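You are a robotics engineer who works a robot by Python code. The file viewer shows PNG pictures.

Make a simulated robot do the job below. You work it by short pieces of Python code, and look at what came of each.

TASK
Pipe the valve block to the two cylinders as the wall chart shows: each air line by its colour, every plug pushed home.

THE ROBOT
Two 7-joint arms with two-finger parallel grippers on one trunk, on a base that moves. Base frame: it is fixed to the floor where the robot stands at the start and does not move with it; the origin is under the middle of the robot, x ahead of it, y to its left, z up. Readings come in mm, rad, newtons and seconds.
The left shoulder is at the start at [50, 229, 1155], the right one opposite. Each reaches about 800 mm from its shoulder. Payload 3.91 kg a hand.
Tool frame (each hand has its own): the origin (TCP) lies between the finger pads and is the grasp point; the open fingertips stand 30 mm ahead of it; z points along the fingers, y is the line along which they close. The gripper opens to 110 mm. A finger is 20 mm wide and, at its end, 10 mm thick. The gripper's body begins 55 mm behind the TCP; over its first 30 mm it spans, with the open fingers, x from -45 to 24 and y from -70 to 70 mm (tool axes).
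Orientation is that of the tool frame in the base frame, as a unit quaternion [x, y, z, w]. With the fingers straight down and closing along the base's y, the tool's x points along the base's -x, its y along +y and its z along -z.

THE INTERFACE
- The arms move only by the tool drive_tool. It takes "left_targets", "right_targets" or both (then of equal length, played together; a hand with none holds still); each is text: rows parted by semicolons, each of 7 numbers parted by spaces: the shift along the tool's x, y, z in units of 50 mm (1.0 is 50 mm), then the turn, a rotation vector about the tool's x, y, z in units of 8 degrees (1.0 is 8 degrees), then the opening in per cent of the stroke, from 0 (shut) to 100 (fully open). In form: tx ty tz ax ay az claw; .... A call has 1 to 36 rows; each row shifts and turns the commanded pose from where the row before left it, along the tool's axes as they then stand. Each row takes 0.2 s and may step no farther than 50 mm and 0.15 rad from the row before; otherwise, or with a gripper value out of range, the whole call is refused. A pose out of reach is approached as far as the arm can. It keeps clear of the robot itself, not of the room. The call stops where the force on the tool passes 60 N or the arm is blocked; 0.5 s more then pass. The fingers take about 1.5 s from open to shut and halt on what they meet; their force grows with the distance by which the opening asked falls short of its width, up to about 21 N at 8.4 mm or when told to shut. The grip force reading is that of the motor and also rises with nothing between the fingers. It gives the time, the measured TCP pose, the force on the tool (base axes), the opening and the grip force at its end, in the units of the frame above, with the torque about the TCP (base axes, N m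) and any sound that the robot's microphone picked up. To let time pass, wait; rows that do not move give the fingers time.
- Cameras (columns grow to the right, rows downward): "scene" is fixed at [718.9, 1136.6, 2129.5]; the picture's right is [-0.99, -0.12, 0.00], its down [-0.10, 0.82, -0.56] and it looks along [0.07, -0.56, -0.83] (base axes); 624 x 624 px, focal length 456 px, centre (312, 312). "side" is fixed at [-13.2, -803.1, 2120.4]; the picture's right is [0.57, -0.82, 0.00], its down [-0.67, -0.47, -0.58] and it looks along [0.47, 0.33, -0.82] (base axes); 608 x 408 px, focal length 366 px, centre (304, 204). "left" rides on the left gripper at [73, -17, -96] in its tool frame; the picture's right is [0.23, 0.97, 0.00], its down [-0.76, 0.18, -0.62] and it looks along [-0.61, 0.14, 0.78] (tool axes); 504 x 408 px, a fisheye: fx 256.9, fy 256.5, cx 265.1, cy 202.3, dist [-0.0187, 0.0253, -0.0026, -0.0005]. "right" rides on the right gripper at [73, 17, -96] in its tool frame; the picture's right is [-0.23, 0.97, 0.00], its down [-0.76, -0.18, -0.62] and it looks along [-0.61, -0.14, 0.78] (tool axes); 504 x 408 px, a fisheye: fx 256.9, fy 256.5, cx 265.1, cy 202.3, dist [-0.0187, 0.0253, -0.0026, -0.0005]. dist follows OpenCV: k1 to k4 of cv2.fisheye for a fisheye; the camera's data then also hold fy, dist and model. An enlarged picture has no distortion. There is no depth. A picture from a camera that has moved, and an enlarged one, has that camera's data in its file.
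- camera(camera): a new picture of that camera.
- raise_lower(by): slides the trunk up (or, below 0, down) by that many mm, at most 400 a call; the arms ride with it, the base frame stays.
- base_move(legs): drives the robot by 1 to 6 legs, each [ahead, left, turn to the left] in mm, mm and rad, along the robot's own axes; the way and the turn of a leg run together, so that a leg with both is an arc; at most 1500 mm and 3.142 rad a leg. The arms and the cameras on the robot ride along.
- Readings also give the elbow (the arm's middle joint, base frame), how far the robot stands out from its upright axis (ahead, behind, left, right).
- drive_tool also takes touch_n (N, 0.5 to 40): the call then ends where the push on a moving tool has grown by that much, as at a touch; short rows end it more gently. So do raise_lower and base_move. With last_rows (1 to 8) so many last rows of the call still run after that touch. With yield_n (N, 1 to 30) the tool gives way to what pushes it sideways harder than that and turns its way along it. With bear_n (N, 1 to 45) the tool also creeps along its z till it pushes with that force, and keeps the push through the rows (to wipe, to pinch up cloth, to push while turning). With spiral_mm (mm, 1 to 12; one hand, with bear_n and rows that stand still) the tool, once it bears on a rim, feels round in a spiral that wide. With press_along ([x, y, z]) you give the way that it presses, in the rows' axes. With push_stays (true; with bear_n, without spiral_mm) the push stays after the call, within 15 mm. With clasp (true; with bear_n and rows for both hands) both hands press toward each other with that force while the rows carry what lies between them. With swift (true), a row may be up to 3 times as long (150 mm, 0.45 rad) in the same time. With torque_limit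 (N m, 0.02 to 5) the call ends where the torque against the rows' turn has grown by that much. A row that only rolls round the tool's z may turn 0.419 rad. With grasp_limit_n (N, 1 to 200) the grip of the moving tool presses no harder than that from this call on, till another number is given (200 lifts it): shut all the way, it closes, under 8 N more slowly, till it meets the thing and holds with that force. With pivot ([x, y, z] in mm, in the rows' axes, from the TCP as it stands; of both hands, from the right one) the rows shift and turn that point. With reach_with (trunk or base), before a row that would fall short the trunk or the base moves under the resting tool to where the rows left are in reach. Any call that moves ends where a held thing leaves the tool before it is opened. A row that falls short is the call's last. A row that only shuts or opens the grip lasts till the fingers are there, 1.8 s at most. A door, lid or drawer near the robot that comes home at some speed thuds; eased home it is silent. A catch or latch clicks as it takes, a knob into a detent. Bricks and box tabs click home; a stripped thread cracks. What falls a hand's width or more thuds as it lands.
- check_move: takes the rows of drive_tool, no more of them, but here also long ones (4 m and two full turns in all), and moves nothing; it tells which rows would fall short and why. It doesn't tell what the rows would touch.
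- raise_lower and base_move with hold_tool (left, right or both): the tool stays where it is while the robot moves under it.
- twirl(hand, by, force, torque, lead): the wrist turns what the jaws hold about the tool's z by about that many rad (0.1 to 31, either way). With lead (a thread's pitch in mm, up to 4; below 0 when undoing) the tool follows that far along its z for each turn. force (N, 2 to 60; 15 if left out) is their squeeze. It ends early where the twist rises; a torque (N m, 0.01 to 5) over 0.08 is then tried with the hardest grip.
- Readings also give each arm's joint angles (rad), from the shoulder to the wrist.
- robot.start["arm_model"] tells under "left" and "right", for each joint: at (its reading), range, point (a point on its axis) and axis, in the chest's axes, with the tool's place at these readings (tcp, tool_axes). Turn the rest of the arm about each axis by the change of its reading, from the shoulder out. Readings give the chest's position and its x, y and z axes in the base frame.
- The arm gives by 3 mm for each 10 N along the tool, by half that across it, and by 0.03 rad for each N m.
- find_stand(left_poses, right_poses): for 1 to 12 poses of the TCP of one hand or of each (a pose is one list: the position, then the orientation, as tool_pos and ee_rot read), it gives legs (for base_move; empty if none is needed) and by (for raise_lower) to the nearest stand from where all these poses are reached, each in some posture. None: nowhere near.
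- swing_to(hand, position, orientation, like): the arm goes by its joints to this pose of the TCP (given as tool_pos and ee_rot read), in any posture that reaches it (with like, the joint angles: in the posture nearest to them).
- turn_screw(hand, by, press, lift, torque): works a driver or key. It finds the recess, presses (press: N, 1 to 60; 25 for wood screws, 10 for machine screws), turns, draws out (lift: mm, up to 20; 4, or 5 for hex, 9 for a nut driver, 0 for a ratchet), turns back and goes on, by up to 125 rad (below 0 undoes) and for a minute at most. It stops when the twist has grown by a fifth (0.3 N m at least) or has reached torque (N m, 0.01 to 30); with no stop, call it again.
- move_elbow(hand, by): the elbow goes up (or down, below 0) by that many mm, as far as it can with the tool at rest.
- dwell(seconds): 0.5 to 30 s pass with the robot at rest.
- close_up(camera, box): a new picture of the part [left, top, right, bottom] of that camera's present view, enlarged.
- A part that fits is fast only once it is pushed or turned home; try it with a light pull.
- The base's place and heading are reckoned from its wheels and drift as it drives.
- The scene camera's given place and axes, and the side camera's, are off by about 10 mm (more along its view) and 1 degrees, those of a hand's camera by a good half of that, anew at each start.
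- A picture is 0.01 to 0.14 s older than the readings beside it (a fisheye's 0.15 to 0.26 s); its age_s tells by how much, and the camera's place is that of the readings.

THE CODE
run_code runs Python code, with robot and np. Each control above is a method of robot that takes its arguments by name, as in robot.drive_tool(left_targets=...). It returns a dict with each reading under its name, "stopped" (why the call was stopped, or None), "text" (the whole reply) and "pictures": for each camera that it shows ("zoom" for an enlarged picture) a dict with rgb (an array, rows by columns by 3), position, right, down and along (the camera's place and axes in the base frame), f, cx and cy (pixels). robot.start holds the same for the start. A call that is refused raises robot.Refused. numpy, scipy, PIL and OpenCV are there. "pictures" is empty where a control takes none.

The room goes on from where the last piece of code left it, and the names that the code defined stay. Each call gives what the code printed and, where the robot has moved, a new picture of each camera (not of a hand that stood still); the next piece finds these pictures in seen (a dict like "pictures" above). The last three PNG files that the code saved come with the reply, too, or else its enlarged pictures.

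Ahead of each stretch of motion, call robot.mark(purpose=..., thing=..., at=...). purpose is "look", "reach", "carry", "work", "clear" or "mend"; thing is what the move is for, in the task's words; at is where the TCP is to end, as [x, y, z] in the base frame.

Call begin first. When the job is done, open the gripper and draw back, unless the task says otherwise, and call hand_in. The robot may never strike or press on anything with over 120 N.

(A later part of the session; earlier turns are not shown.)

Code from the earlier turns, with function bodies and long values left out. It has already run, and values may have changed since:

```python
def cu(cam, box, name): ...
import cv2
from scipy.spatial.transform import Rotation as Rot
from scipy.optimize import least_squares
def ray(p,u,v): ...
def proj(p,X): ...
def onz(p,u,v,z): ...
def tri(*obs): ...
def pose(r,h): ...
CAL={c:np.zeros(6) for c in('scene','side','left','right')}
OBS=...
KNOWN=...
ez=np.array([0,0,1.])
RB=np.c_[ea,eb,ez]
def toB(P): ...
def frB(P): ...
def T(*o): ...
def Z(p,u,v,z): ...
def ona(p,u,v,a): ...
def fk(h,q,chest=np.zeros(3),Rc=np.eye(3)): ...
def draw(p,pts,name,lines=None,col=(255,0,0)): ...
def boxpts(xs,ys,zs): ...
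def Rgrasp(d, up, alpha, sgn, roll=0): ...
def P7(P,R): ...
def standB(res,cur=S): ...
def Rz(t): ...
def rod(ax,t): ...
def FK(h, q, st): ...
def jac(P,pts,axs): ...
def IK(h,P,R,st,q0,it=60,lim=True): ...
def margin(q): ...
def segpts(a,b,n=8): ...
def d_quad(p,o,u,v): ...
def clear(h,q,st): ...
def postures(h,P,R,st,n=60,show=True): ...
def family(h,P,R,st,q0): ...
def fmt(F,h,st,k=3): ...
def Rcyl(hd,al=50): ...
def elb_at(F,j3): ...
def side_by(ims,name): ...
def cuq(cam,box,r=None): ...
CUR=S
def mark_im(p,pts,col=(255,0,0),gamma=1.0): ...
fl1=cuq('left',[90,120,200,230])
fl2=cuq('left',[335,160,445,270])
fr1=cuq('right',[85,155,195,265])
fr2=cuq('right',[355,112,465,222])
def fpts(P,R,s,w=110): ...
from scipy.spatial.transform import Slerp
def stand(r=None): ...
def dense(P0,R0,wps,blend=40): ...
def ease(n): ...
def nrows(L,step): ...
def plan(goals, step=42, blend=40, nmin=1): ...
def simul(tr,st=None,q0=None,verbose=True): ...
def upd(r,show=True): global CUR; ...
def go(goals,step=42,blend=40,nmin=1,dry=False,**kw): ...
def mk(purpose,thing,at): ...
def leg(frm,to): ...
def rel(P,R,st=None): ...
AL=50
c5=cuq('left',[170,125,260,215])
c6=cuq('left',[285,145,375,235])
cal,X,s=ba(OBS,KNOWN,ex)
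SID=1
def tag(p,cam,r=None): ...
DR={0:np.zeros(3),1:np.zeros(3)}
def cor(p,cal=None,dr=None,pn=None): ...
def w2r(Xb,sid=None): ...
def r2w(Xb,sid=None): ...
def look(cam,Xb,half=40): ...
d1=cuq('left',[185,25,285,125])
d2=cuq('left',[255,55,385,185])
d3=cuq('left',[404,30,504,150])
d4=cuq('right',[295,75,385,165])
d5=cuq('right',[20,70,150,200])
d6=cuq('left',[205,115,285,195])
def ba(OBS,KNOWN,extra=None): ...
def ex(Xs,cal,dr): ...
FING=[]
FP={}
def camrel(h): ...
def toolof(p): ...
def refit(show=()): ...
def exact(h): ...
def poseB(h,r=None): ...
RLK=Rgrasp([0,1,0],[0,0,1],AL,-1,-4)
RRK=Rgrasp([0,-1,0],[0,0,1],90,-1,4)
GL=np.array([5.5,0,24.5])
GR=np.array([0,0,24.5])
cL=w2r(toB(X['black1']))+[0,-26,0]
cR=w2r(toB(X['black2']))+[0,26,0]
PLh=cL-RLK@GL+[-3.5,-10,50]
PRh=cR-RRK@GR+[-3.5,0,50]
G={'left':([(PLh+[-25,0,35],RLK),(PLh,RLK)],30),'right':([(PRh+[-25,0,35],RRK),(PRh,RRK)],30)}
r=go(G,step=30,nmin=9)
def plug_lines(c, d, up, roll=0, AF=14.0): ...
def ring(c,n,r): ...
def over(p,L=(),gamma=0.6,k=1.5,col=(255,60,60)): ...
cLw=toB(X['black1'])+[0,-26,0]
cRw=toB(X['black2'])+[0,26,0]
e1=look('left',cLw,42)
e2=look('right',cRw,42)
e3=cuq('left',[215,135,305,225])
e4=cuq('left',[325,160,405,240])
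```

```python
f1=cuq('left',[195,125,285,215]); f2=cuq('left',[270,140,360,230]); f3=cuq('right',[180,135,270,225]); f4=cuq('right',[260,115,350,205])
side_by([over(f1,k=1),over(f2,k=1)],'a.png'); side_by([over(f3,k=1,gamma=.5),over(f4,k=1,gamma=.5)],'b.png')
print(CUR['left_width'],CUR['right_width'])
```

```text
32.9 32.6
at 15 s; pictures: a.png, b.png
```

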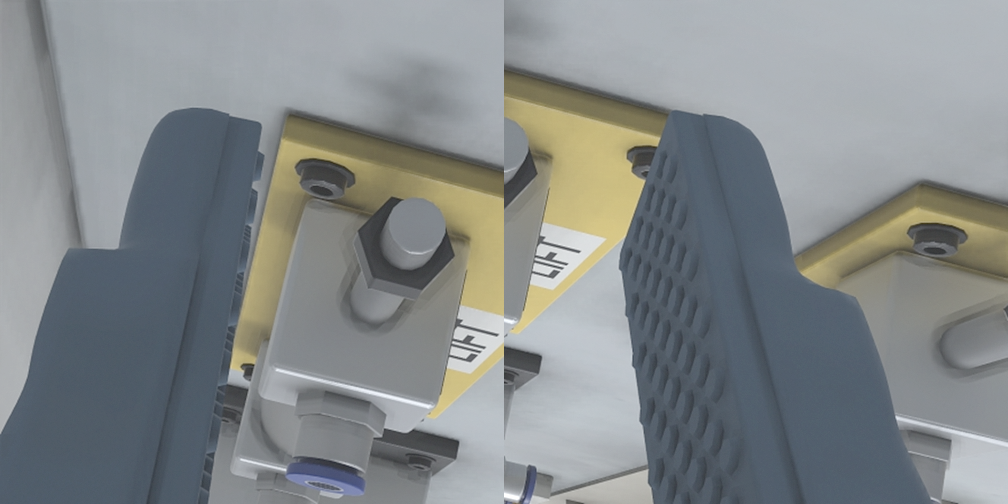

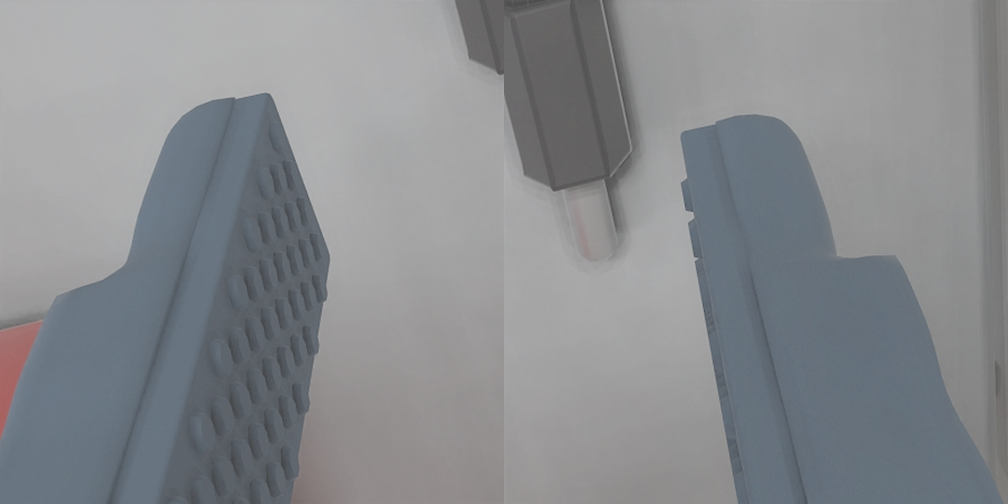

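```python
def toolof(p):
    R=p['tool'][1]; return np.array(p['position'])-R@camrel(p['cam'])[0],R
FING=[(fl1,393,122,-1,110,'n'),(fl1,397,229,-1,110,'f'),(fl2,102,90,1,110,'n'),(fl2,53,177,1,110,'f'),
(fr1,377,90,-1,110,'n'),(fr1,434,186,-1,110,'f'),(fr2,53,139,1,110,'n'),(fr2,49,249,1,110,'f'),
(c5,319,113,-1,49.7,'n'),(c6,163,103,1,49.7,'n'),(c6,106,243,1,49.7,'f'),
(f1,261,122,-1,33,'n'),(f2,168,111,1,33,'n'),(f2,117,251,1,33,'f'),(f3,269,93,-1,33,'n'),(f3,330,257,-1,33,'f'),(f4,177,133,1,33,'n')]
def k15(pts,off=0,k=1.5): return [((u-off+.5)/k-.5,(v+.5)/k-.5) for u,v in pts]
# hex observations: picture, plug, list of (t(+1 front,-1 rear), vertex angle), pixels
VX=[(-1,0),(-1,60),(-1,120),(-1,180),(1,0),(1,60),(1,120),(1,180)]
HEX=[(e1,'bL',VX,k15([(448,329),(388,388),(296,360),(268,277),(378,496),(325,549),(245,524),(221,451)])),
     (e2,'bR',VX,k15([(1217,252),(1178,294),(1086,320),(1037,298),(1272,523),(1236,565),(1151,587),(1105,562)],756))]
EP={'n':np.array([9.5,1,29.5]),'f':np.array([-9.5,1,29.5]),'dim':np.array([13.,12.5,26.]),'bL':np.r_[cLw,np.pi/2],'bR':np.r_[cRw,-np.pi/2]}
def hexv(c,d,up,t,a,dim,roll=0):
    s=np.cross(up,d); a=np.radians(a+roll); return c+d*t*dim[1]+dim[0]/2/np.cos(np.pi/6)*(s*np.cos(a)+up*np.sin(a))
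OBS['p2'].append((e3,211,431)); OBS['p1'].append((e3,163,484)); OBS['scr'].append((e4,867-504,223)); OBS['nut1'].append((e4,879-504,432))
OBS['black2'].append((e2,*k15([(1212,688)],756)[0]))
def ba2():
    names=list(OBS); cams=list(CAL); sids=[k for k in DR if k]; en=list(EP)
    x0=np.concatenate([CAL[c] for c in cams]+[DR[k] for k in sids]+[X[n] if n in X else tri(*[(cor(p),u,v) for p,u,v in OBS[n]])[0] for n in names]+[EP[k] for k in en])
    o=24+3*len(sids); o2=o+3*len(names); eo=np.r_[0,np.cumsum([len(EP[k]) for k in en])]+o2
    def un(x):
        dr={k:x[24+3*i:27+3*i] for i,k in enumerate(sids)}; dr[0]=np.zeros(3)
        return {c:x[6*i:6*i+6] for i,c in enumerate(cams)},dr,{n:x[o+3*i:o+3+3*i] for i,n in enumerate(names)},{k:x[eo[i]:eo[i+1]] for i,k in enumerate(en)}
    memo={}; Z0={k:np.zeros(3) for k in DR}
    def f(x):
        cal,dr,Xs,E=un(x); r=[]; key=x[:o].tobytes()
        if key not in memo:
            if len(memo)>3: memo.clear()
            memo[key]={}
        cache=memo[key]
        def cc(p,nod=False):
            if (id(p),nod) not in cache: cache[id(p),nod]=cor(p,cal,Z0 if nod else dr)
            return cache[id(p),nod]
        for n in names:
            for p,u,v in OBS[n]: r+=list((proj(cc(p),Xs[n])-[u,v])/p.get('sig',1.5))
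        for Xk,(p,u,v) in KNOWN: r+=list((proj(cc(p),Xk)-[u,v])/6)
        for c in cams:
            s=(12,0.0175) if c in('scene','side') else (6,0.01)
            r+=list(cal[c][:3]/s[0])+list(cal[c][3:]/s[1])
        for k in sids: r+=list(dr[k]/[20,20,0.03])
        z=[Xs[n][2] for n in('blue1','blue2','black1','black2','green1','green2','red2')]
        zp=[Xs[n][2] for n in('p1','p2','p3','p4')]; zv=[Xs[n][2] for n in 'ABCD']
        r+=list((np.array(z)-np.mean(z))/1.0)+list((np.array(zp)-np.mean(zp))/0.2)+list((np.array(zv)-np.mean(zv))/0.2)
        for p,u,v,s,w,nm in FING:
            P,R=toolof(p); Fx=E[nm]; r+=list((proj(cc(p,True),P+R@[Fx[0],s*(w/2+Fx[1]),Fx[2]])-[u,v])/2.5)
        r+=list((E['n']-[9.5,1,29.5])/1.0)+list((E['f']-[-9.5,1,29.5])/1.0)+[(E['n'][0]+E['f'][0])/0.5,(E['n'][1]-E['f'][1])/0.2,(E['n'][2]-E['f'][2])/0.5]
        for p,nm,vx,px in HEX:
            c=E[nm][:3]; d=np.array([np.cos(E[nm][3]),np.sin(E[nm][3]),0])
            for (t,a),uv in zip(vx,px): r+=list((proj(cc(p),frB(hexv(c,d,ez,t,a,E['dim'])))-uv)/2.5)
        for nm,tp in(('bL','black1'),('bR','black2')):
            d=np.array([np.cos(E[nm][3]),np.sin(E[nm][3]),0]); r+=list((E[nm][:3]+d*E['dim'][2]-toB(Xs[tp]))/0.4)
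        return np.array(r)
    s=least_squares(f,x0,x_scale='jac',loss='soft_l1',f_scale=2,max_nfev=25)
    return (*un(s.x),s)
def refit(show=(),thr=3):
    cal,dr,Xs,E,s=ba2(); CAL.update(cal); DR.update(dr); X.update(Xs); EP.update(E)
    for c in cal: print(c,cal[c][:3].round(1),np.degrees(cal[c][3:]).round(2))
    print('drift',{k:(dr[k][:2].round(1).tolist(),round(float(np.degrees(dr[k][2])),2)) for k in dr if k>=SID-1},'cost',s.cost)
    for n in show: print(n,toB(X[n]).round(1),'reck',w2r(toB(X[n])).round(1))
    for n in OBS:
        for i,(p,u,v) in enumerate(OBS[n]):
            e=proj(cor(p),X[n])-[u,v]
            if np.linalg.norm(e)>thr: print('  res',n,i,p['cam'],e.round(1))
refit(['p1','p2','p3','p4','A','D','black1','black2','blue1']); print(EP)
Z0={k:np.zeros(3) for k in DR}
for p,u,v,s,w,nm in FING:
    P,R=toolof(p); Fx=EP[nm]; print(p['cam'],s,w,nm,(proj(cor(p,None,Z0),P+R@[Fx[0],s*(w/2+Fx[1]),Fx[2]])-[u,v]).round(1))
```

```text
scene [ 16.8  -2.7 -14.4] [-0.38 -1.31  0.73]
side [ 2.   4.1 -6.2] [ 0.13  0.07 -0.34]
left [-0.4 -0.1  1. ] [ 0.15 -0.58  0.41]
right [-10.1  -1.    9.1] [ 0.33 -0.22  0.02]
drift {1: ([-1.7, -1.0], -0.05), 0: ([0.0, 0.0], 0.0)} cost 44.42876512003623
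p1 [1019.9   25.7  919.8] reck [1020.8   27.7  919.8]
p2 [1020.1  -94.7  919.9] reck [1021.1  -92.7  919.9]
p3 [904.1  24.8 919.8] reck [905.   26.7 919.8]
p4 [904.3 -95.1 919.8] reck [905.2 -93.2 919.8]
A [942.6 282.  902.8] reck [943.3 284.  902.8]
D [941.2 160.8 902.7] reck [941.9 162.7 902.7]
black1 [1035.8 -216.5  864. ] reck [1036.9 -214.5  864. ]
black2 [1034.8 -805.9  863.4] reck [1036.5 -803.9  863.4]
blue1 [ 654.  -182.1  864.3] reck [ 655.  -180.4  864.3]
  res p2 3 left [-2.8  1.4]
{'n': array([ 9.789,  0.842, 29.762]), 'f': array([-9.487,  0.848, 29.982]), 'dim': array([12.83 , 11.616, 25.649]), 'bL': array([1036.092, -242.154,  864.044,    1.576]), 'bR': array([1035.63 , -780.296,  863.337,   -1.582])}
left -1 110 n [ 1.  -1.6]
left -1 110 f [-0.2 -1.4]
left 1 110 n [0.2 0.1]
left 1 110 f [ 0.4 -0.6]
right -1 110 n [-0.2  0.3]
right -1 110 f [-1.6 -0.2]
right 1 110 n [-1.3  2. ]
right 1 110 f [-2.  -2.1]
left -1 49.7 n [2.  2.1]
left 1 49.7 n [0.1 2.5]
left 1 49.7 f [0.2 1.7]
left -1 33 n [-1.9 -2.8]
left 1 33 n [ 0.1 -2.7]
left 1 33 f [-1.7  2.9]
right -1 33 n [1.1 0.2]
right -1 33 f [-0.1  0.1]
right 1 33 n [2.5 0.4]
at 15 s; pictures: none, as the robot has not moved
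```

```python
GL=np.array([5.3,0,28.3]); GR=np.array([-1,0,25.5])
cL=w2r(EP['bL'][:3]); cR=w2r(EP['bR'][:3])
PLg=cL-RLK@GL; PRg=cR-RRK@GR
print(PLg,PRg)
mk('reach','black air line plugs',PLg)
r=go({'left':([(PLg,RLK)],23),'right':([(PRg,RRK)],23)},step=8,touch_n=3.5)
def intool(h,Xw):
    P,R=exact(h); return R.T@(w2r(Xw)-P)
print('plug in tool',intool('left',EP['bL'][:3]),intool('right',EP['bR'][:3]))
dL=np.array([0,1,0]);dR=np.array([0,-1,0])
g1=look('left',EP['bL'][:3],50); g2=look('right',EP['bR'][:3],50)
side_by([over(g1,plug_lines(EP['bL'][:3],dL,ez,AF=13)),over(g2,plug_lines(EP['bR'][:3],dR,ez,AF=13))],'a.png')
```

```text
[1035.465 -254.273  889.069] [1035.484 -777.284  888.775]
left 8 rows ok True min clr(placard,wall,table) [379.   6.  39.] margin 0.3 q [ 1.6  -0.03 -2.27  0.78 -1.57  1.57 -0.74] elbow [ 800. -217. 1153.]
right 8 rows ok True min clr(placard,wall,table) [859.   8.  82.] margin 0.65 q [ 1.54  0.7  -1.81  0.99 -1.46  1.27 -1.3 ] elbow [ 734. -834. 1144.]
stopped: None t 17.3 stand [ 436.9 -417.3   -0.4 1162.3]
  left [1035.7 -254.2  889.8] F [ 1.1 -0.8  3.1] w 24.8 g 0.1 q [ 1.57 -0.03 -2.2   0.76 -1.65  1.59 -0.74] elbow [ 799. -214. 1150.]
  right [1036.4 -776.6  890.9] F [0.7 0.1 0.9] w 25.6 g 0.0 q [ 1.53  0.7  -1.8   0.96 -1.46  1.27 -1.32] elbow [ 736. -833. 1147.]
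  err left [0.2 0.1 0.7] [-0.22 -0.14 -0.12]
  err right [0.9 0.7 2.1] [-0.06 -0.1   0.22]
plug in tool [ 5.728  0.379 28.783] [-1.633 -1.148 27.562]
at 17 s; pictures: scene, right, left, side, a.png
```

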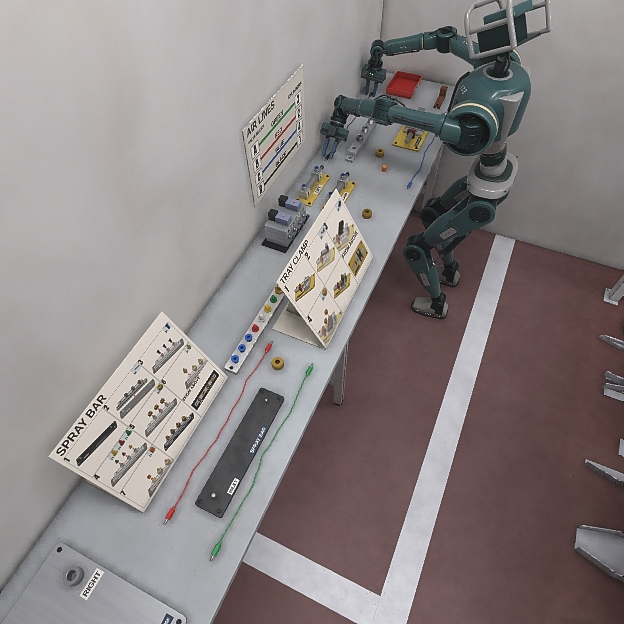

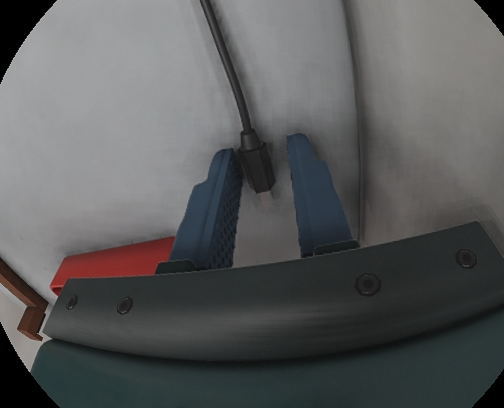

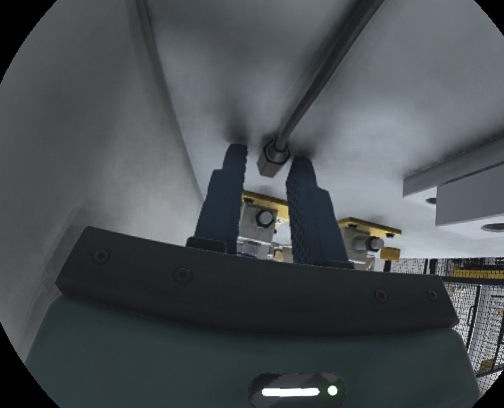

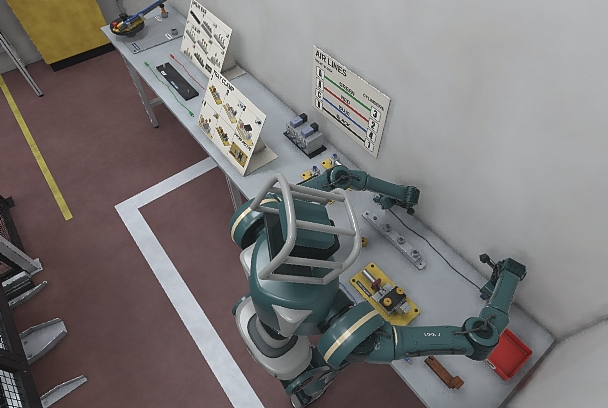

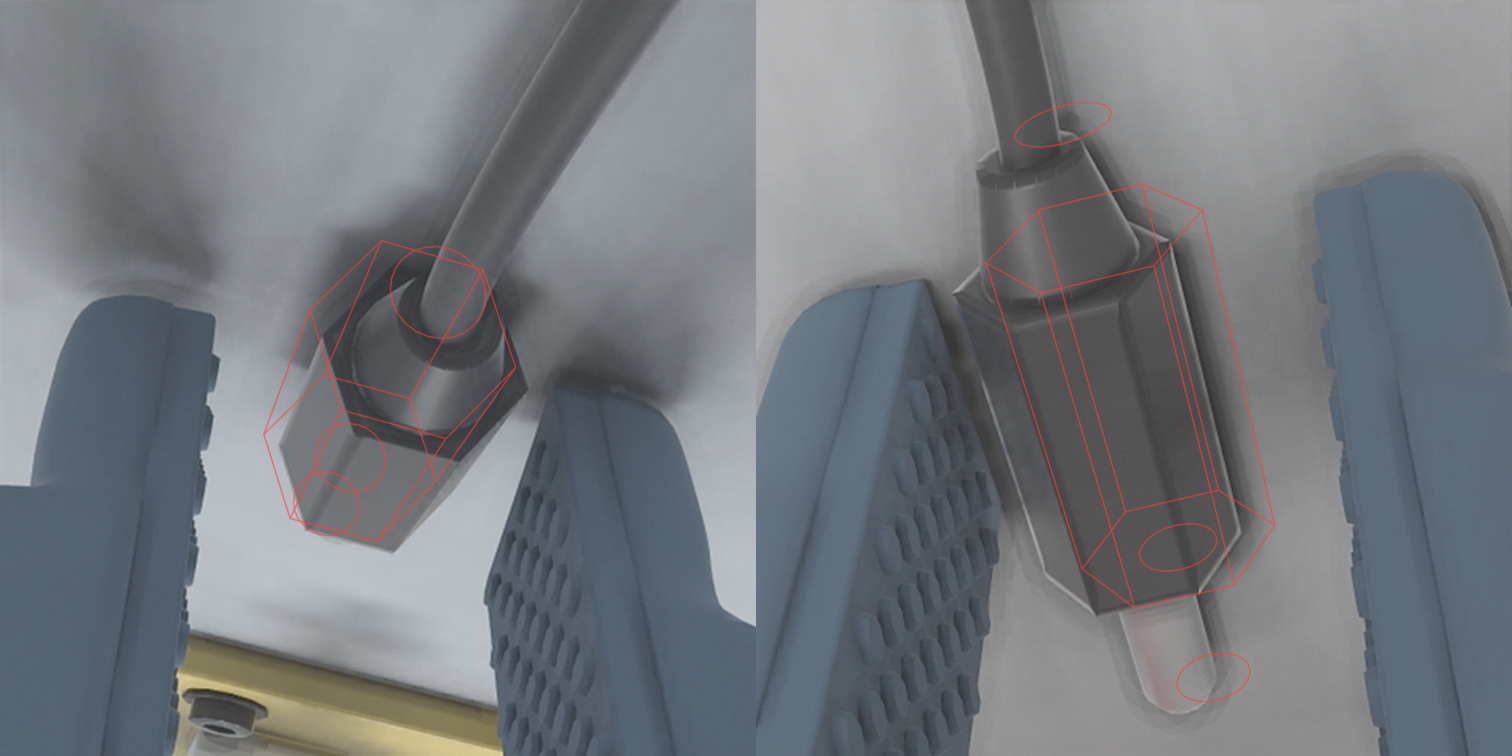

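```python
def camtool(p):
    # corrected camera of a hand picture, in tool axes
    P,R=toolof(p); q=cor(p,None,{k:np.zeros(3) for k in DR}); o=dict(q)
    o['position']=R.T@(q['position']-P)
    for k in('right','down','along'): o[k]=R.T@q[k]
    return o
DIM=np.array([13.,11.8,25.8])
def fitplug(p,vx,px,c0,d0,up0,roll0=0,tip=None,sy=None,sd=0.05,sr=1.0,sc_=10):
    q=camtool(p); M0=np.c_[d0,up0]
    def un(x):
        M=Rot.from_rotvec(x[3:]).as_matrix(); return x[:3],M@d0,M@up0
    def f(x):
        c,d,up=un(x); r=[]
        for (t,a),uv in zip(vx,px): r+=list((proj(q,hexv(c,d,up,t,a,DIM,roll0))-uv)/1.5)
        if tip is not None: r+=list((proj(q,c+d*DIM[2])-tip)/3)
        w=x[3:]; r+=list((w-d0*(w@d0))/sd)+[w@d0/sr]+list((c-c0)/sc_)
        if sy: r+=[c[1]/sy,d[1]/0.01]
        return np.array(r)
    s=least_squares(f,np.r_[c0,0,0,0]); c,d,up=un(s.x)
    print('plug in tool',c.round(2),'dir',d.round(3),'alpha',np.degrees(np.arccos(d[2])).round(1),'roll',np.degrees(s.x[3:]@d0).round(1)+roll0,'rms',np.sqrt(np.mean(s.fun**2)).round(2))
    return c,d,up
P,R=exact('left')
a=fitplug(g1,VX[:4]+VX[5:],k15([(526,390),(459,461),(355,434),(323,335),(393,552),(306,529),(278,446)]),GL,R.T@dL,R.T@ez,sd=0.01)
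print('above low corner',(R@(a[0]-[10,0,30]))[2])
P,R=exact('right')
b=fitplug(g2,VX,k15([(1170,241),(1119,306),(1004,330),(954,293),(1240,533),(1197,594),(1095,615),(1045,570)],756),GR,R.T@dR,R.T@ez,sd=0.01)
print('above tip',(R@(b[0]-[0,0,30]))[2])
for h in('left','right'): print(exact(h)[0],poseB(h,CUR)[0])
```

```text
plug in tool [ 4.8   1.88 28.4 ] dir [-0.77   0.002  0.638] alpha 50.3 roll -0.6 rms 0.15
above low corner 4.411373304877327
plug in tool [-1.3  -2.93 24.92] dir [-1.    -0.002  0.009] alpha 89.5 roll 2.1 rms 0.61
above tip 4.857335863871264
[1035.704 -254.154  889.789] [1035.986 -255.367  891.2  ]
[1036.43  -776.624  890.909] [1036.704 -777.017  891.8  ]
at 17 s; pictures: none, as the robot has not moved
```

```python
mk('reach','black air line plugs',PLg)
r=upd(robot.drive_tool(left_targets='0 0 0 0 0 0 0',right_targets='0 0 0 0 0 0 0'))
def inhand(h,half=45):
    P,R=exact(h); G_=GL if h=='left' else GR
    return look(h,r2w(P+R@G_),half)
h1=inhand('left');h2=inhand('right')
side_by([over(h1),over(h2)],'a.png')
```

```text
stopped: None t 17.8 stand [ 436.8 -417.3   -0.4 1162.2]
  left [1035.2 -254.5  889.5] F [-0.2  0.   2.7] w 13.8 g 21.5 q [ 1.57 -0.03 -2.2   0.76 -1.65  1.59 -0.74] elbow [ 796. -216. 1147.]
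  right [1036.  -776.5  891. ] F [0.3 0.1 0.2] w 13.6 g 21.0 q [ 1.53  0.7  -1.8   0.97 -1.46  1.27 -1.31] elbow [ 736. -833. 1147.]
at 18 s; pictures: scene, right, left, side, a.png
```

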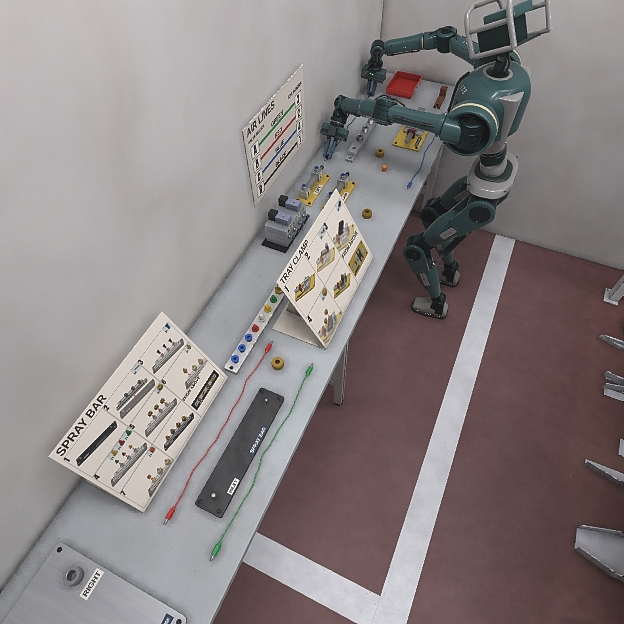

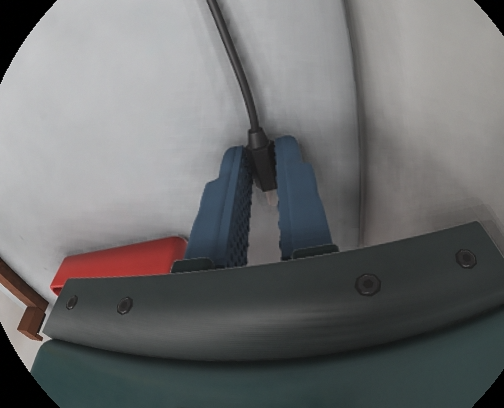

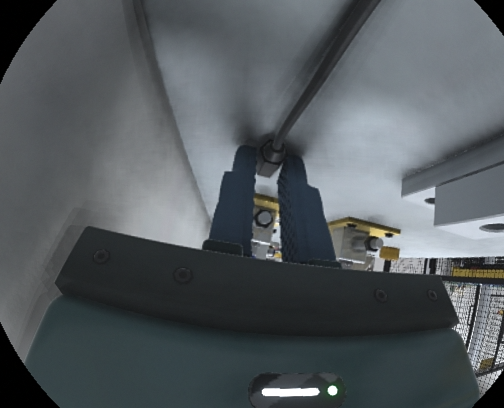

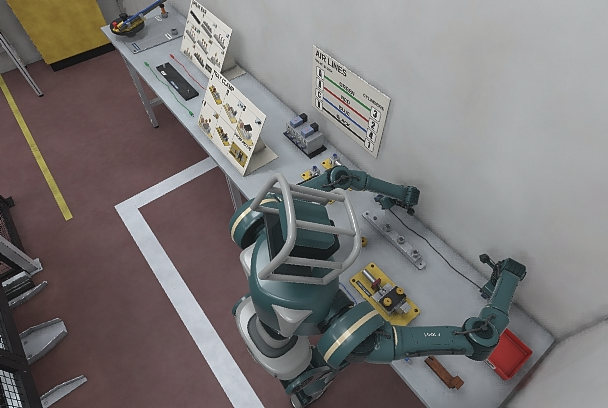

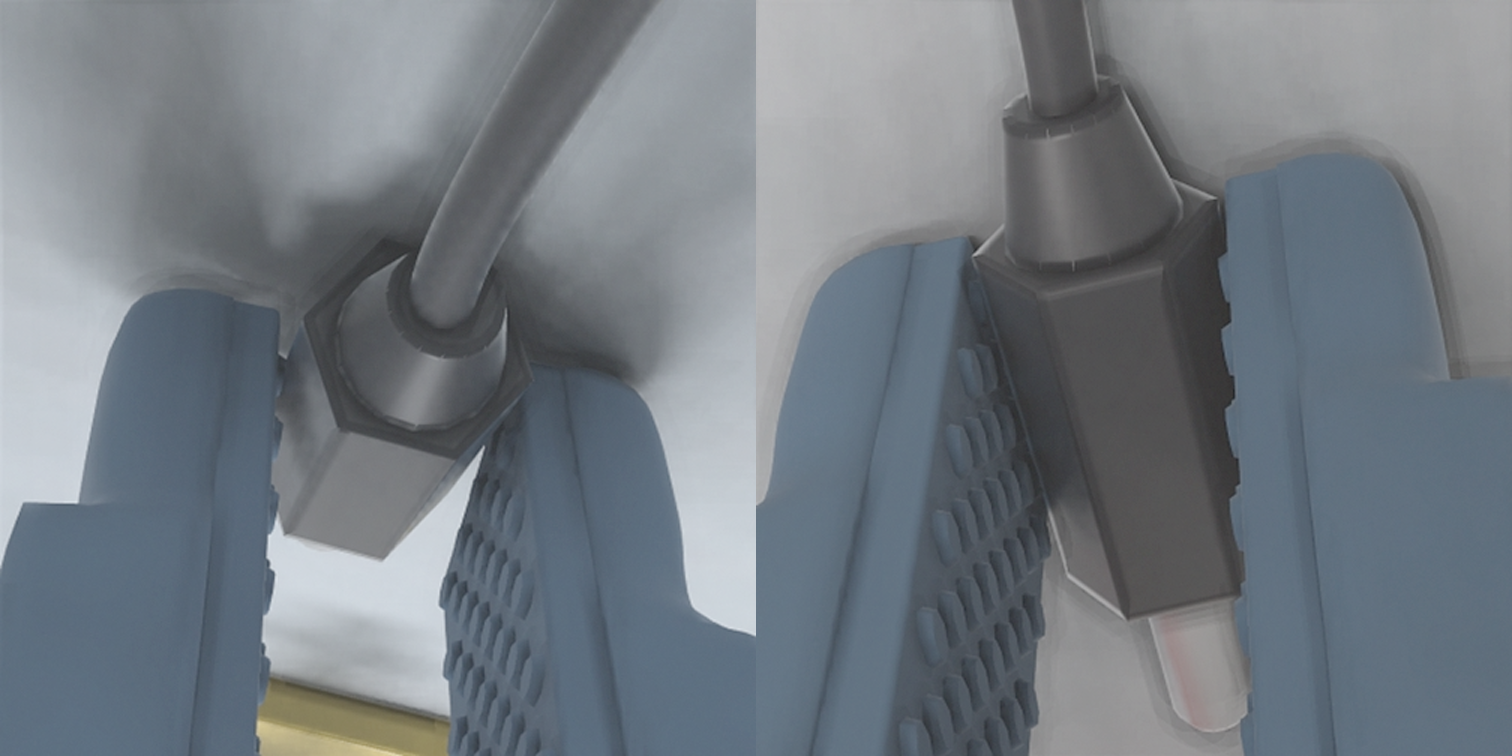

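```python
DLt=np.array([-np.sin(np.radians(AL)),0,np.cos(np.radians(AL))]); UPL=np.array([-np.cos(np.radians(AL)),0,-np.sin(np.radians(AL))])
DRt=np.array([-1.,0,0]); UPR=np.array([0,0,-1.])
GLc=np.array([4.8,0,28.4]); GRc=np.array([-1.3,0,25.2])
def slerp(R0,R1,t): return Slerp([0,1],Rot.from_matrix([R0,R1]))(t).as_matrix()
def cylpose(port,hd,h,G_=None,d=None):
    # plug tip h above the port face
    R=Rcyl(hd,AL)
    if d is not None:
        ax=np.cross(R@d,[0,0,-1]); R=Rot.from_rotvec(ax).as_matrix()@R
    c=w2r(toB(X[port]))+[0,0,h+DIM[2]]
    return c-R@(GLc if G_ is None else G_),R
def report(tr):
    a,b=tr['left'],tr['right']
    print('plug distance',[int(np.linalg.norm((p+r@GLc)-(q+s@GRc))) for (p,r),(q,s) in zip(a,b)])
PL0,RL0=exact('left'); PR0,RR0=exact('right')
Ph,Rh=cylpose('p1',-22,35)
RRv=Rgrasp([np.cos(np.radians(-60)),np.sin(np.radians(-60)),0],[0,0,1],90,-1)
G={'left':([(PL0+[-12,-8,45],RL0),([975,-215,1010],slerp(RL0,Rh,0.2)),([985,-40,1040],slerp(RL0,Rh,0.9)),(Ph,Rh)],0),
   'right':([(PR0+[-12,8,45],RR0),([960,-680,1020],RR0),([810,-310,1070],RRv)],0)}
tr=go(G,step=34,dry=True); report(tr)
q=np.array(CUR['left_joint angles'])
for p,r_ in tr['left'][::2]:
    q,ok=IK('left',p,r_,stand(),q); print(p.round(),q.round(2),clear('left',q,stand()))
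```

```text
left 22 rows ok True min clr(placard,wall,table) [83. 10. 52.] margin 0.37 q [ 1.74  1.38 -1.91  1.52 -1.17  0.57 -0.47] elbow [ 567.  112. 1168.]
right 22 rows ok True min clr(placard,wall,table) [432.  10.  95.] margin 0.34 q [ 1.89 -0.06 -1.59  1.48 -1.25  1.56 -0.57] elbow [ 779. -609. 1257.]
every row is in reach
plug distance [533, 527, 519, 512, 505, 498, 490, 479, 467, 454, 441, 430, 419, 409, 399, 390, 383, 378, 380, 389, 398, 403]
[1032. -257.  902.] [ 1.6  -0.01 -2.19  0.8  -1.64  1.61 -0.73] [377.  10.  52.]
[1013. -251.  950.] [ 1.74  0.12 -2.14  1.07 -1.6   1.64 -0.59] [343.  29. 108.]
[ 987. -226.  991.] [ 1.88  0.34 -2.08  1.37 -1.56  1.6  -0.41] [291.  54. 164.]
[ 976. -199. 1013.] [ 1.95  0.53 -2.05  1.53 -1.55  1.52 -0.3 ] [250.  61. 189.]
[ 978. -171. 1018.] [ 1.97  0.69 -2.02  1.6  -1.57  1.41 -0.23] [217.  59. 197.]
[ 979. -143. 1022.] [ 1.97  0.84 -2.    1.66 -1.59  1.3  -0.18] [194.  60. 202.]
[ 981. -116. 1027.] [ 1.97  0.99 -1.97  1.7  -1.59  1.18 -0.14] [182.  64. 203.]
[ 982.  -88. 1032.] [ 1.95  1.12 -1.95  1.73 -1.59  1.05 -0.12] [173.  71. 204.]
[ 984.  -60. 1037.] [ 1.93  1.25 -1.93  1.74 -1.56  0.91 -0.1 ] [159.  81. 201.]
[ 988.  -23. 1029.] [ 1.87  1.34 -1.92  1.69 -1.47  0.75 -0.16] [133.  88. 185.]
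[ 996.   26. 1002.] [ 1.77  1.38 -1.92  1.56 -1.25  0.6  -0.39] [ 93.  89. 153.]
at 18 s; pictures: scene, side
```

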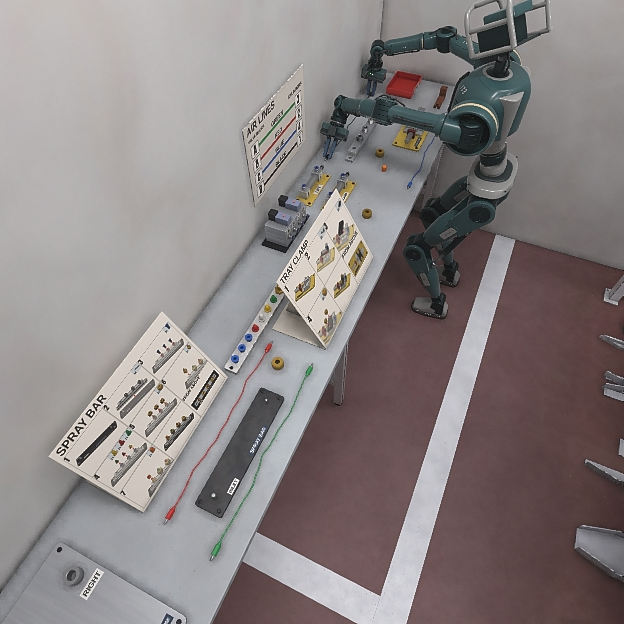

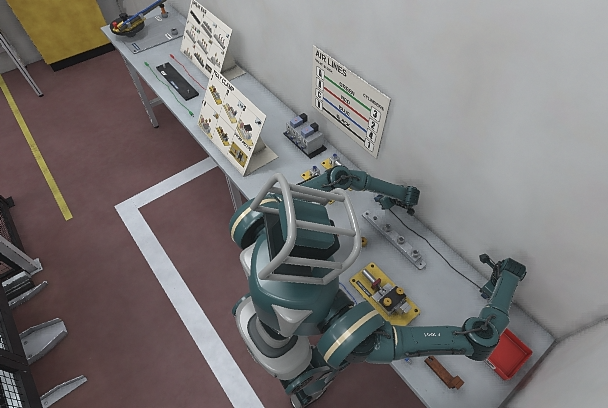

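```python
mk('carry','black air line to cylinder port 1',Ph)
r=go(G,step=30)
h1=inhand('left',50);h2=inhand('right')
L=[ring(toB(X['p1']),ez,3.2),ring(toB(X['p1']),ez,7.5)]
side_by([over(h1,L),over(h2)],'a.png')
s1=look('scene',toB(X['p1'])+[0,0,30],35); s2=look('side',toB(X['p1'])+[0,0,30],30)
side_by([over(s1,L,k=1.2),over(s2,L,k=1.5)],'b.png')
```

```text
left 24 rows ok True min clr(placard,wall,table) [83. 10. 51.] margin 0.37 q [ 1.74  1.38 -1.91  1.52 -1.17  0.57 -0.47] elbow [ 567.  112. 1168.]
right 24 rows ok True min clr(placard,wall,table) [432.  10.  94.] margin 0.34 q [ 1.89 -0.06 -1.59  1.48 -1.25  1.56 -0.57] elbow [ 779. -609. 1257.]
stopped: None t 23.1 stand [ 438.8 -416.5   -0.4 1156.6]
  left [997.5  37.1 994.6] F [-0.6  0.2 -0.4] w 13.8 g 20.8 q [ 1.7   1.39 -1.84  1.53 -1.21  0.59 -0.44] elbow [ 567.  113. 1161.]
  right [ 811.9 -310.3 1070.9] F [ 0.3 -0.  -0.4] w 13.6 g 20.6 q [ 1.88 -0.06 -1.57  1.47 -1.26  1.59 -0.57] elbow [ 779. -609. 1248.]
  err left [-0.3  0.1 -0.6] [ 0.16 -0.18 -0.13]
  err right [ 1.9 -0.3  0.9] [0.02 0.2  0.1 ]
at 23 s; pictures: scene, right, left, side, a.png, b.png
```

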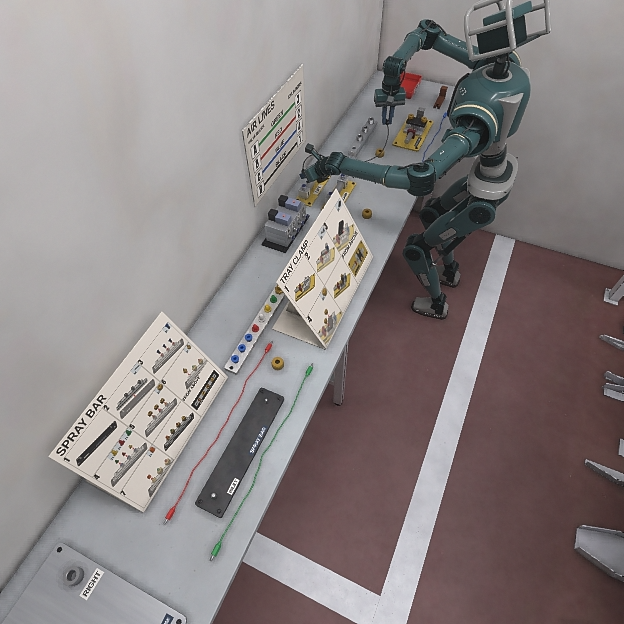

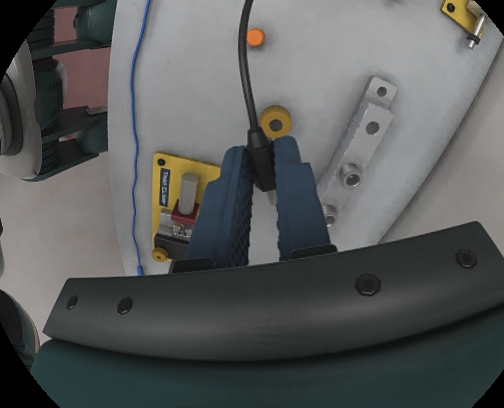

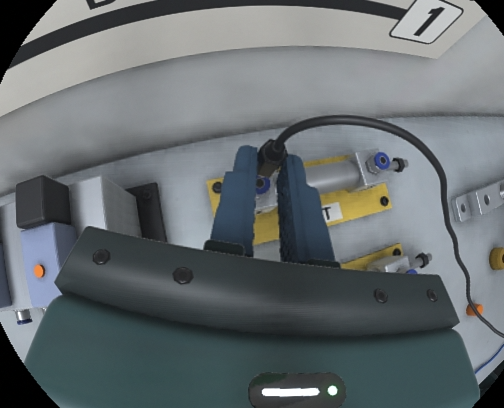

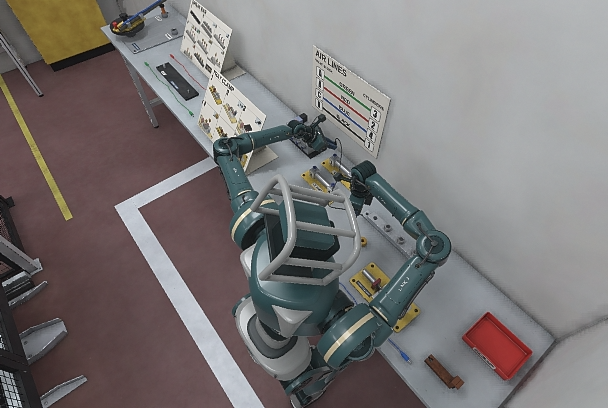

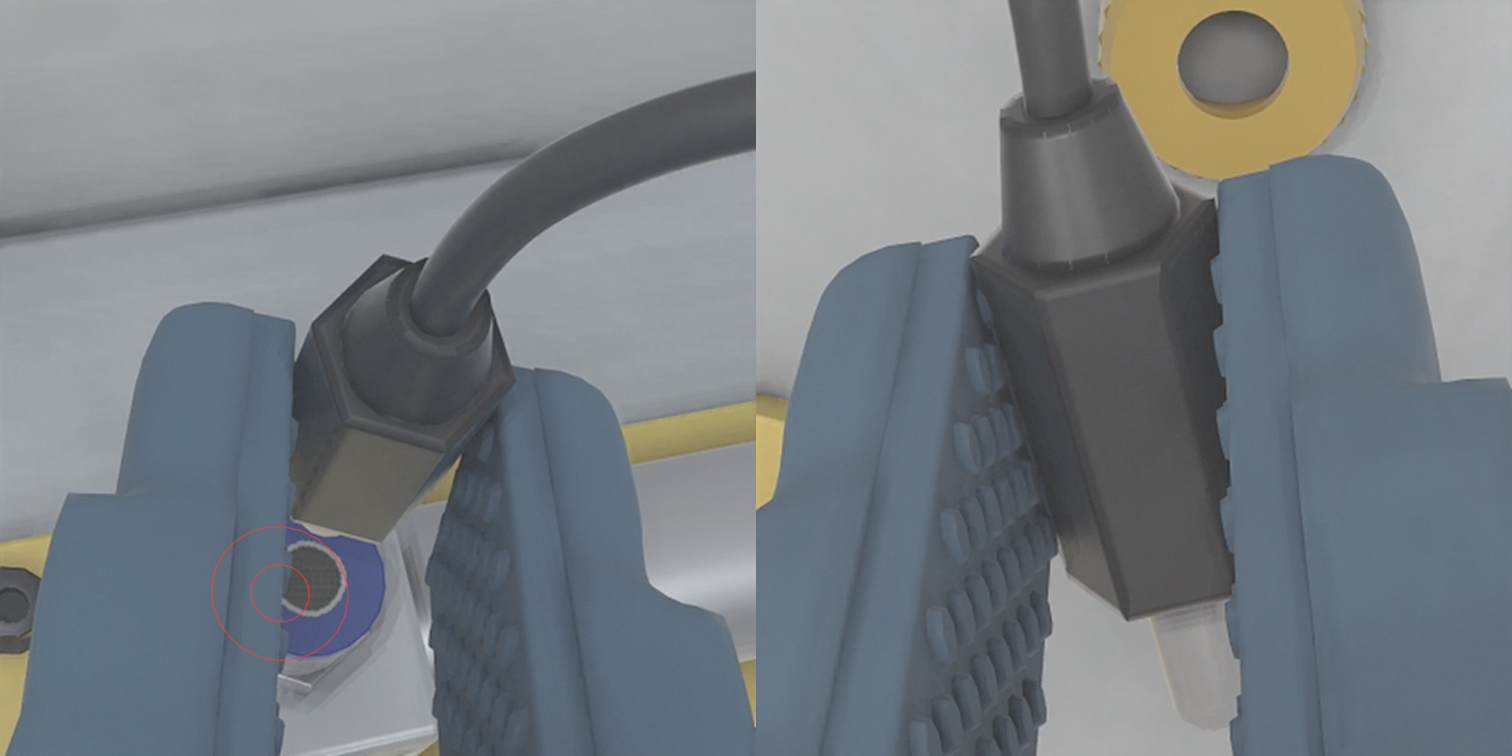

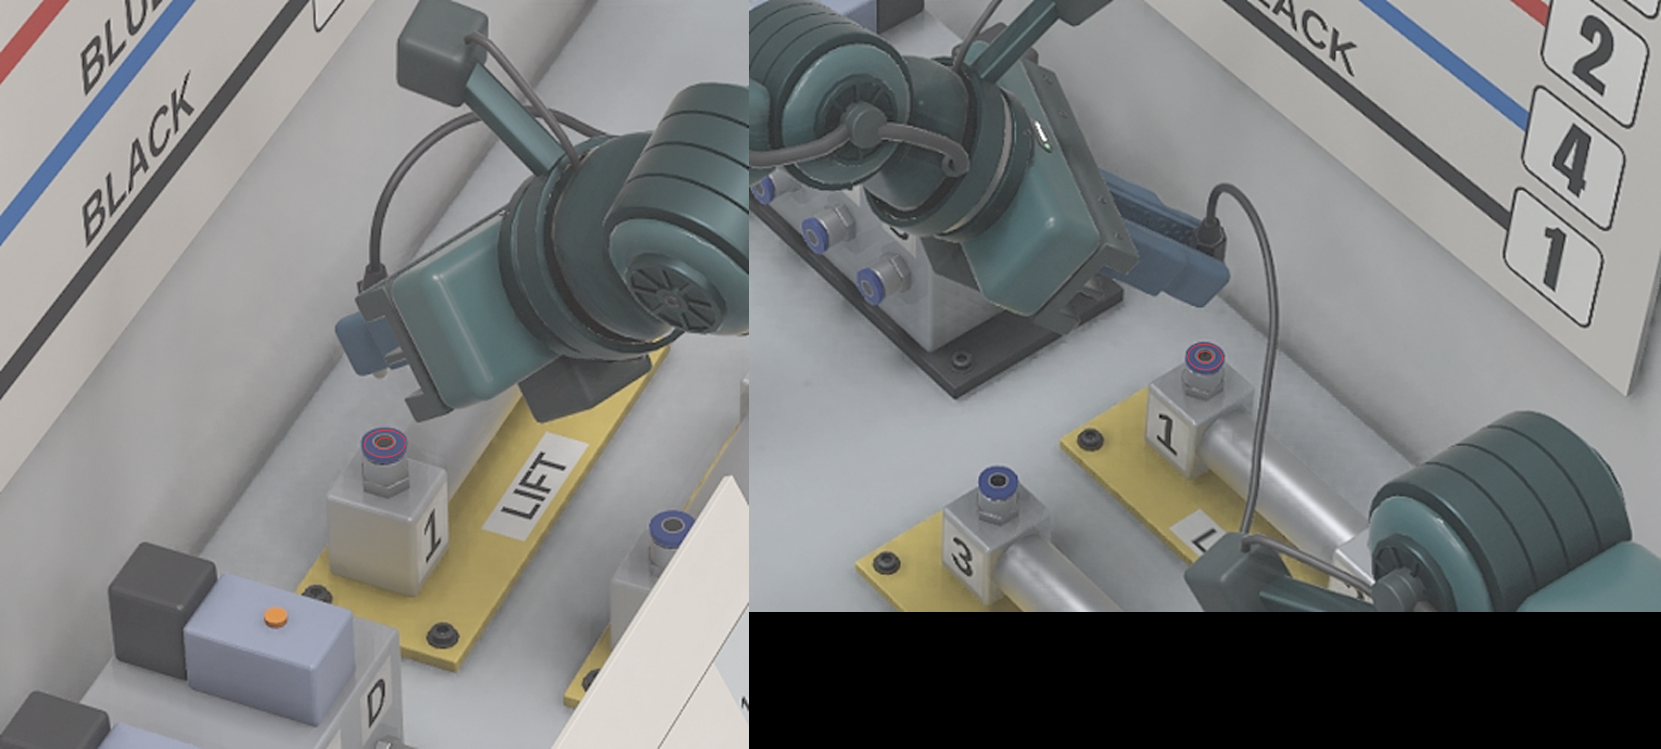

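```python
VL=[(-1,0),(-1,60),(-1,120),(-1,180),(-1,240),(1,60),(1,120)]
cP,dP,uP=fitplug(h1,VL,k15([(515,380),(447,450),(345,425),(312,325),(385,254),(381,544),(293,519)]),GLc,DLt,UPL,sy=0.3,sc_=1.5)
def port_reck(p,uv,z=None,a=None):
    # port centre in reckoned bench axes, from one hand picture and a known plane
    q=cor(p,None,{k:np.zeros(3) for k in DR}); o,d=ray(q,*uv); o=toB(o); d=toB(d)
    return o+d*((z-o[2])/d[2] if z is not None else (a-o[0])/d[0])
uv=k15([(311,579)])[0]
pt=port_reck(h1,uv,z=X['p1'][2]); P,R=exact('left')
tip=P+R@(cP+dP*DIM[2]); print('port',pt,'model',w2r(toB(X['p1'])),'tip',tip,'dir',R@dP)
q=camtool(h1); print('outer radius',np.linalg.norm(port_reck(h1,k15([(386,585)])[0],z=X['p1'][2])-pt),'hole',np.linalg.norm(port_reck(h1,k15([(342,581)])[0],z=X['p1'][2])-pt))
print('fixed cams: cone top',T((s1,*k15([(375,268)],0,1.2)[0]),(s2,*k15([(1209,222)],749,1.5)[0])),'model',r2w(P+R@(cP-dP*20)))
o,d=ray(cor(s1),*k15([(381,374)],0,1.2)[0]); o=toB(o);d=toB(d); print('tip from scene at z',o+d*(tip[2]+1.5-o[2])/d[2],'port',toB(X['p1']))
h3=cuq('left',[345,125,415,195]); h4=cuq('left',[0,255,80,335]); h5=cuq('left',[375,245,455,325])
side_by([mark_im(c,list(X.values())) for c in(h3,h4,h5)],'c.png')
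```

```text
plug in tool [ 5.06  0.3  28.02] dir [-0.77  -0.01   0.638] alpha 50.4 roll 4.1 rms 0.5
port [1021.593   23.986  919.788] model [1020.769   27.739  919.788] tip [1020.286   27.921  954.641] dir [ 0.001  0.014 -1.   ]
outer radius 8.352193642302613 hole 3.437580843726606
fixed cams: cone top (array([1018.484,   28.789, 1000.141]), [0.6, 0.6]) model [1019.379   25.274 1000.437]
tip from scene at z [1017.442   30.944  956.141] port [1019.899   25.743  919.788]
at 23 s; pictures: c.png
```

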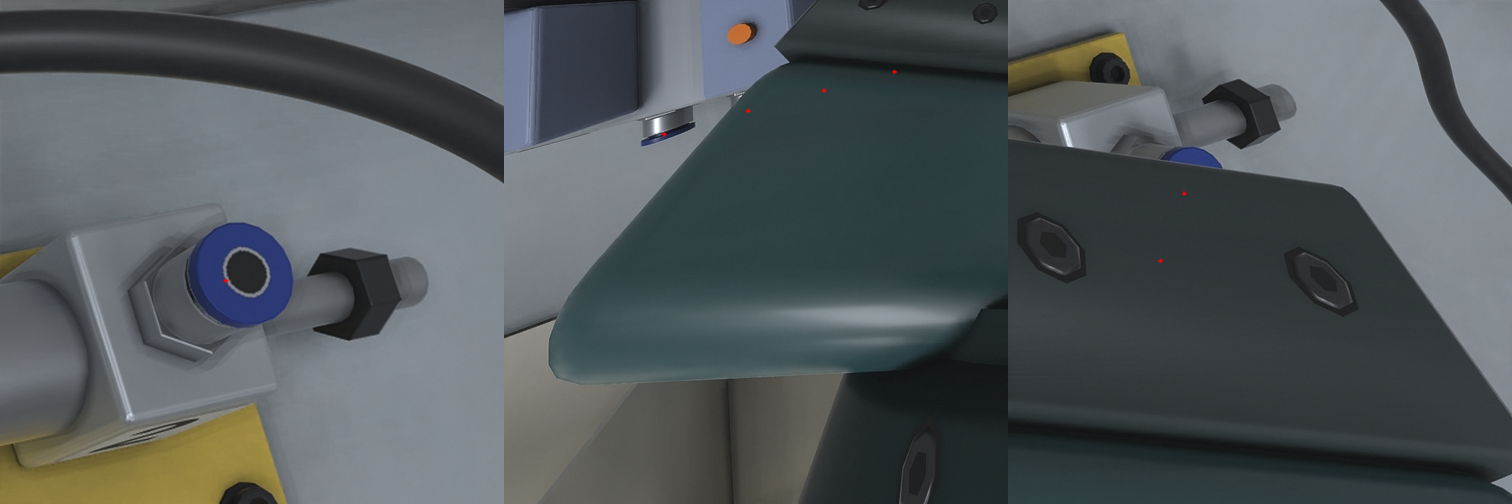

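```python
P,R=exact('left')
Pn=P+np.array([1.6,-4.0,pt[2]+4-tip[2]])
mk('carry','black air line to cylinder port 1',Pn)
r=go({'left':([(P+[1.6,-4,-15],R),(Pn,R)],0)},step=10,blend=8)
h1=inhand('left',50)
s1=look('scene',toB(X['p1'])+[0,0,20],26); s2=look('side',toB(X['p1'])+[0,0,20],17)
side_by([over(h1),over(s1,k=1.2)],'a.png'); side_by([over(s2,k=1.5)],'b.png')
```

```text
left 5 rows ok True min clr(placard,wall,table) [ 83.  88. 113.] margin 0.7 q [ 1.63  1.37 -1.87  1.52 -1.17  0.5  -0.49] elbow [ 572.  112. 1156.]
stopped: None t 24.5 stand [ 438.9 -416.5   -0.4 1156.6]
  left [999.   33.2 962.2] F [-0.1 -0.1 -0.3] w 13.8 g 20.6 q [ 1.62  1.37 -1.86  1.52 -1.17  0.5  -0.49] elbow [ 574.  112. 1154.]
  right [ 812.1 -310.3 1070.7] F [-0.7  0.2  0.7] w 13.6 g 20.9 q [ 1.88 -0.06 -1.57  1.47 -1.26  1.59 -0.57] elbow [ 779. -609. 1253.]
  err left [-0.1  0.1 -1.4] [-0.07  0.08 -0.04]
at 25 s; pictures: scene, left, side, a.png, b.png
```

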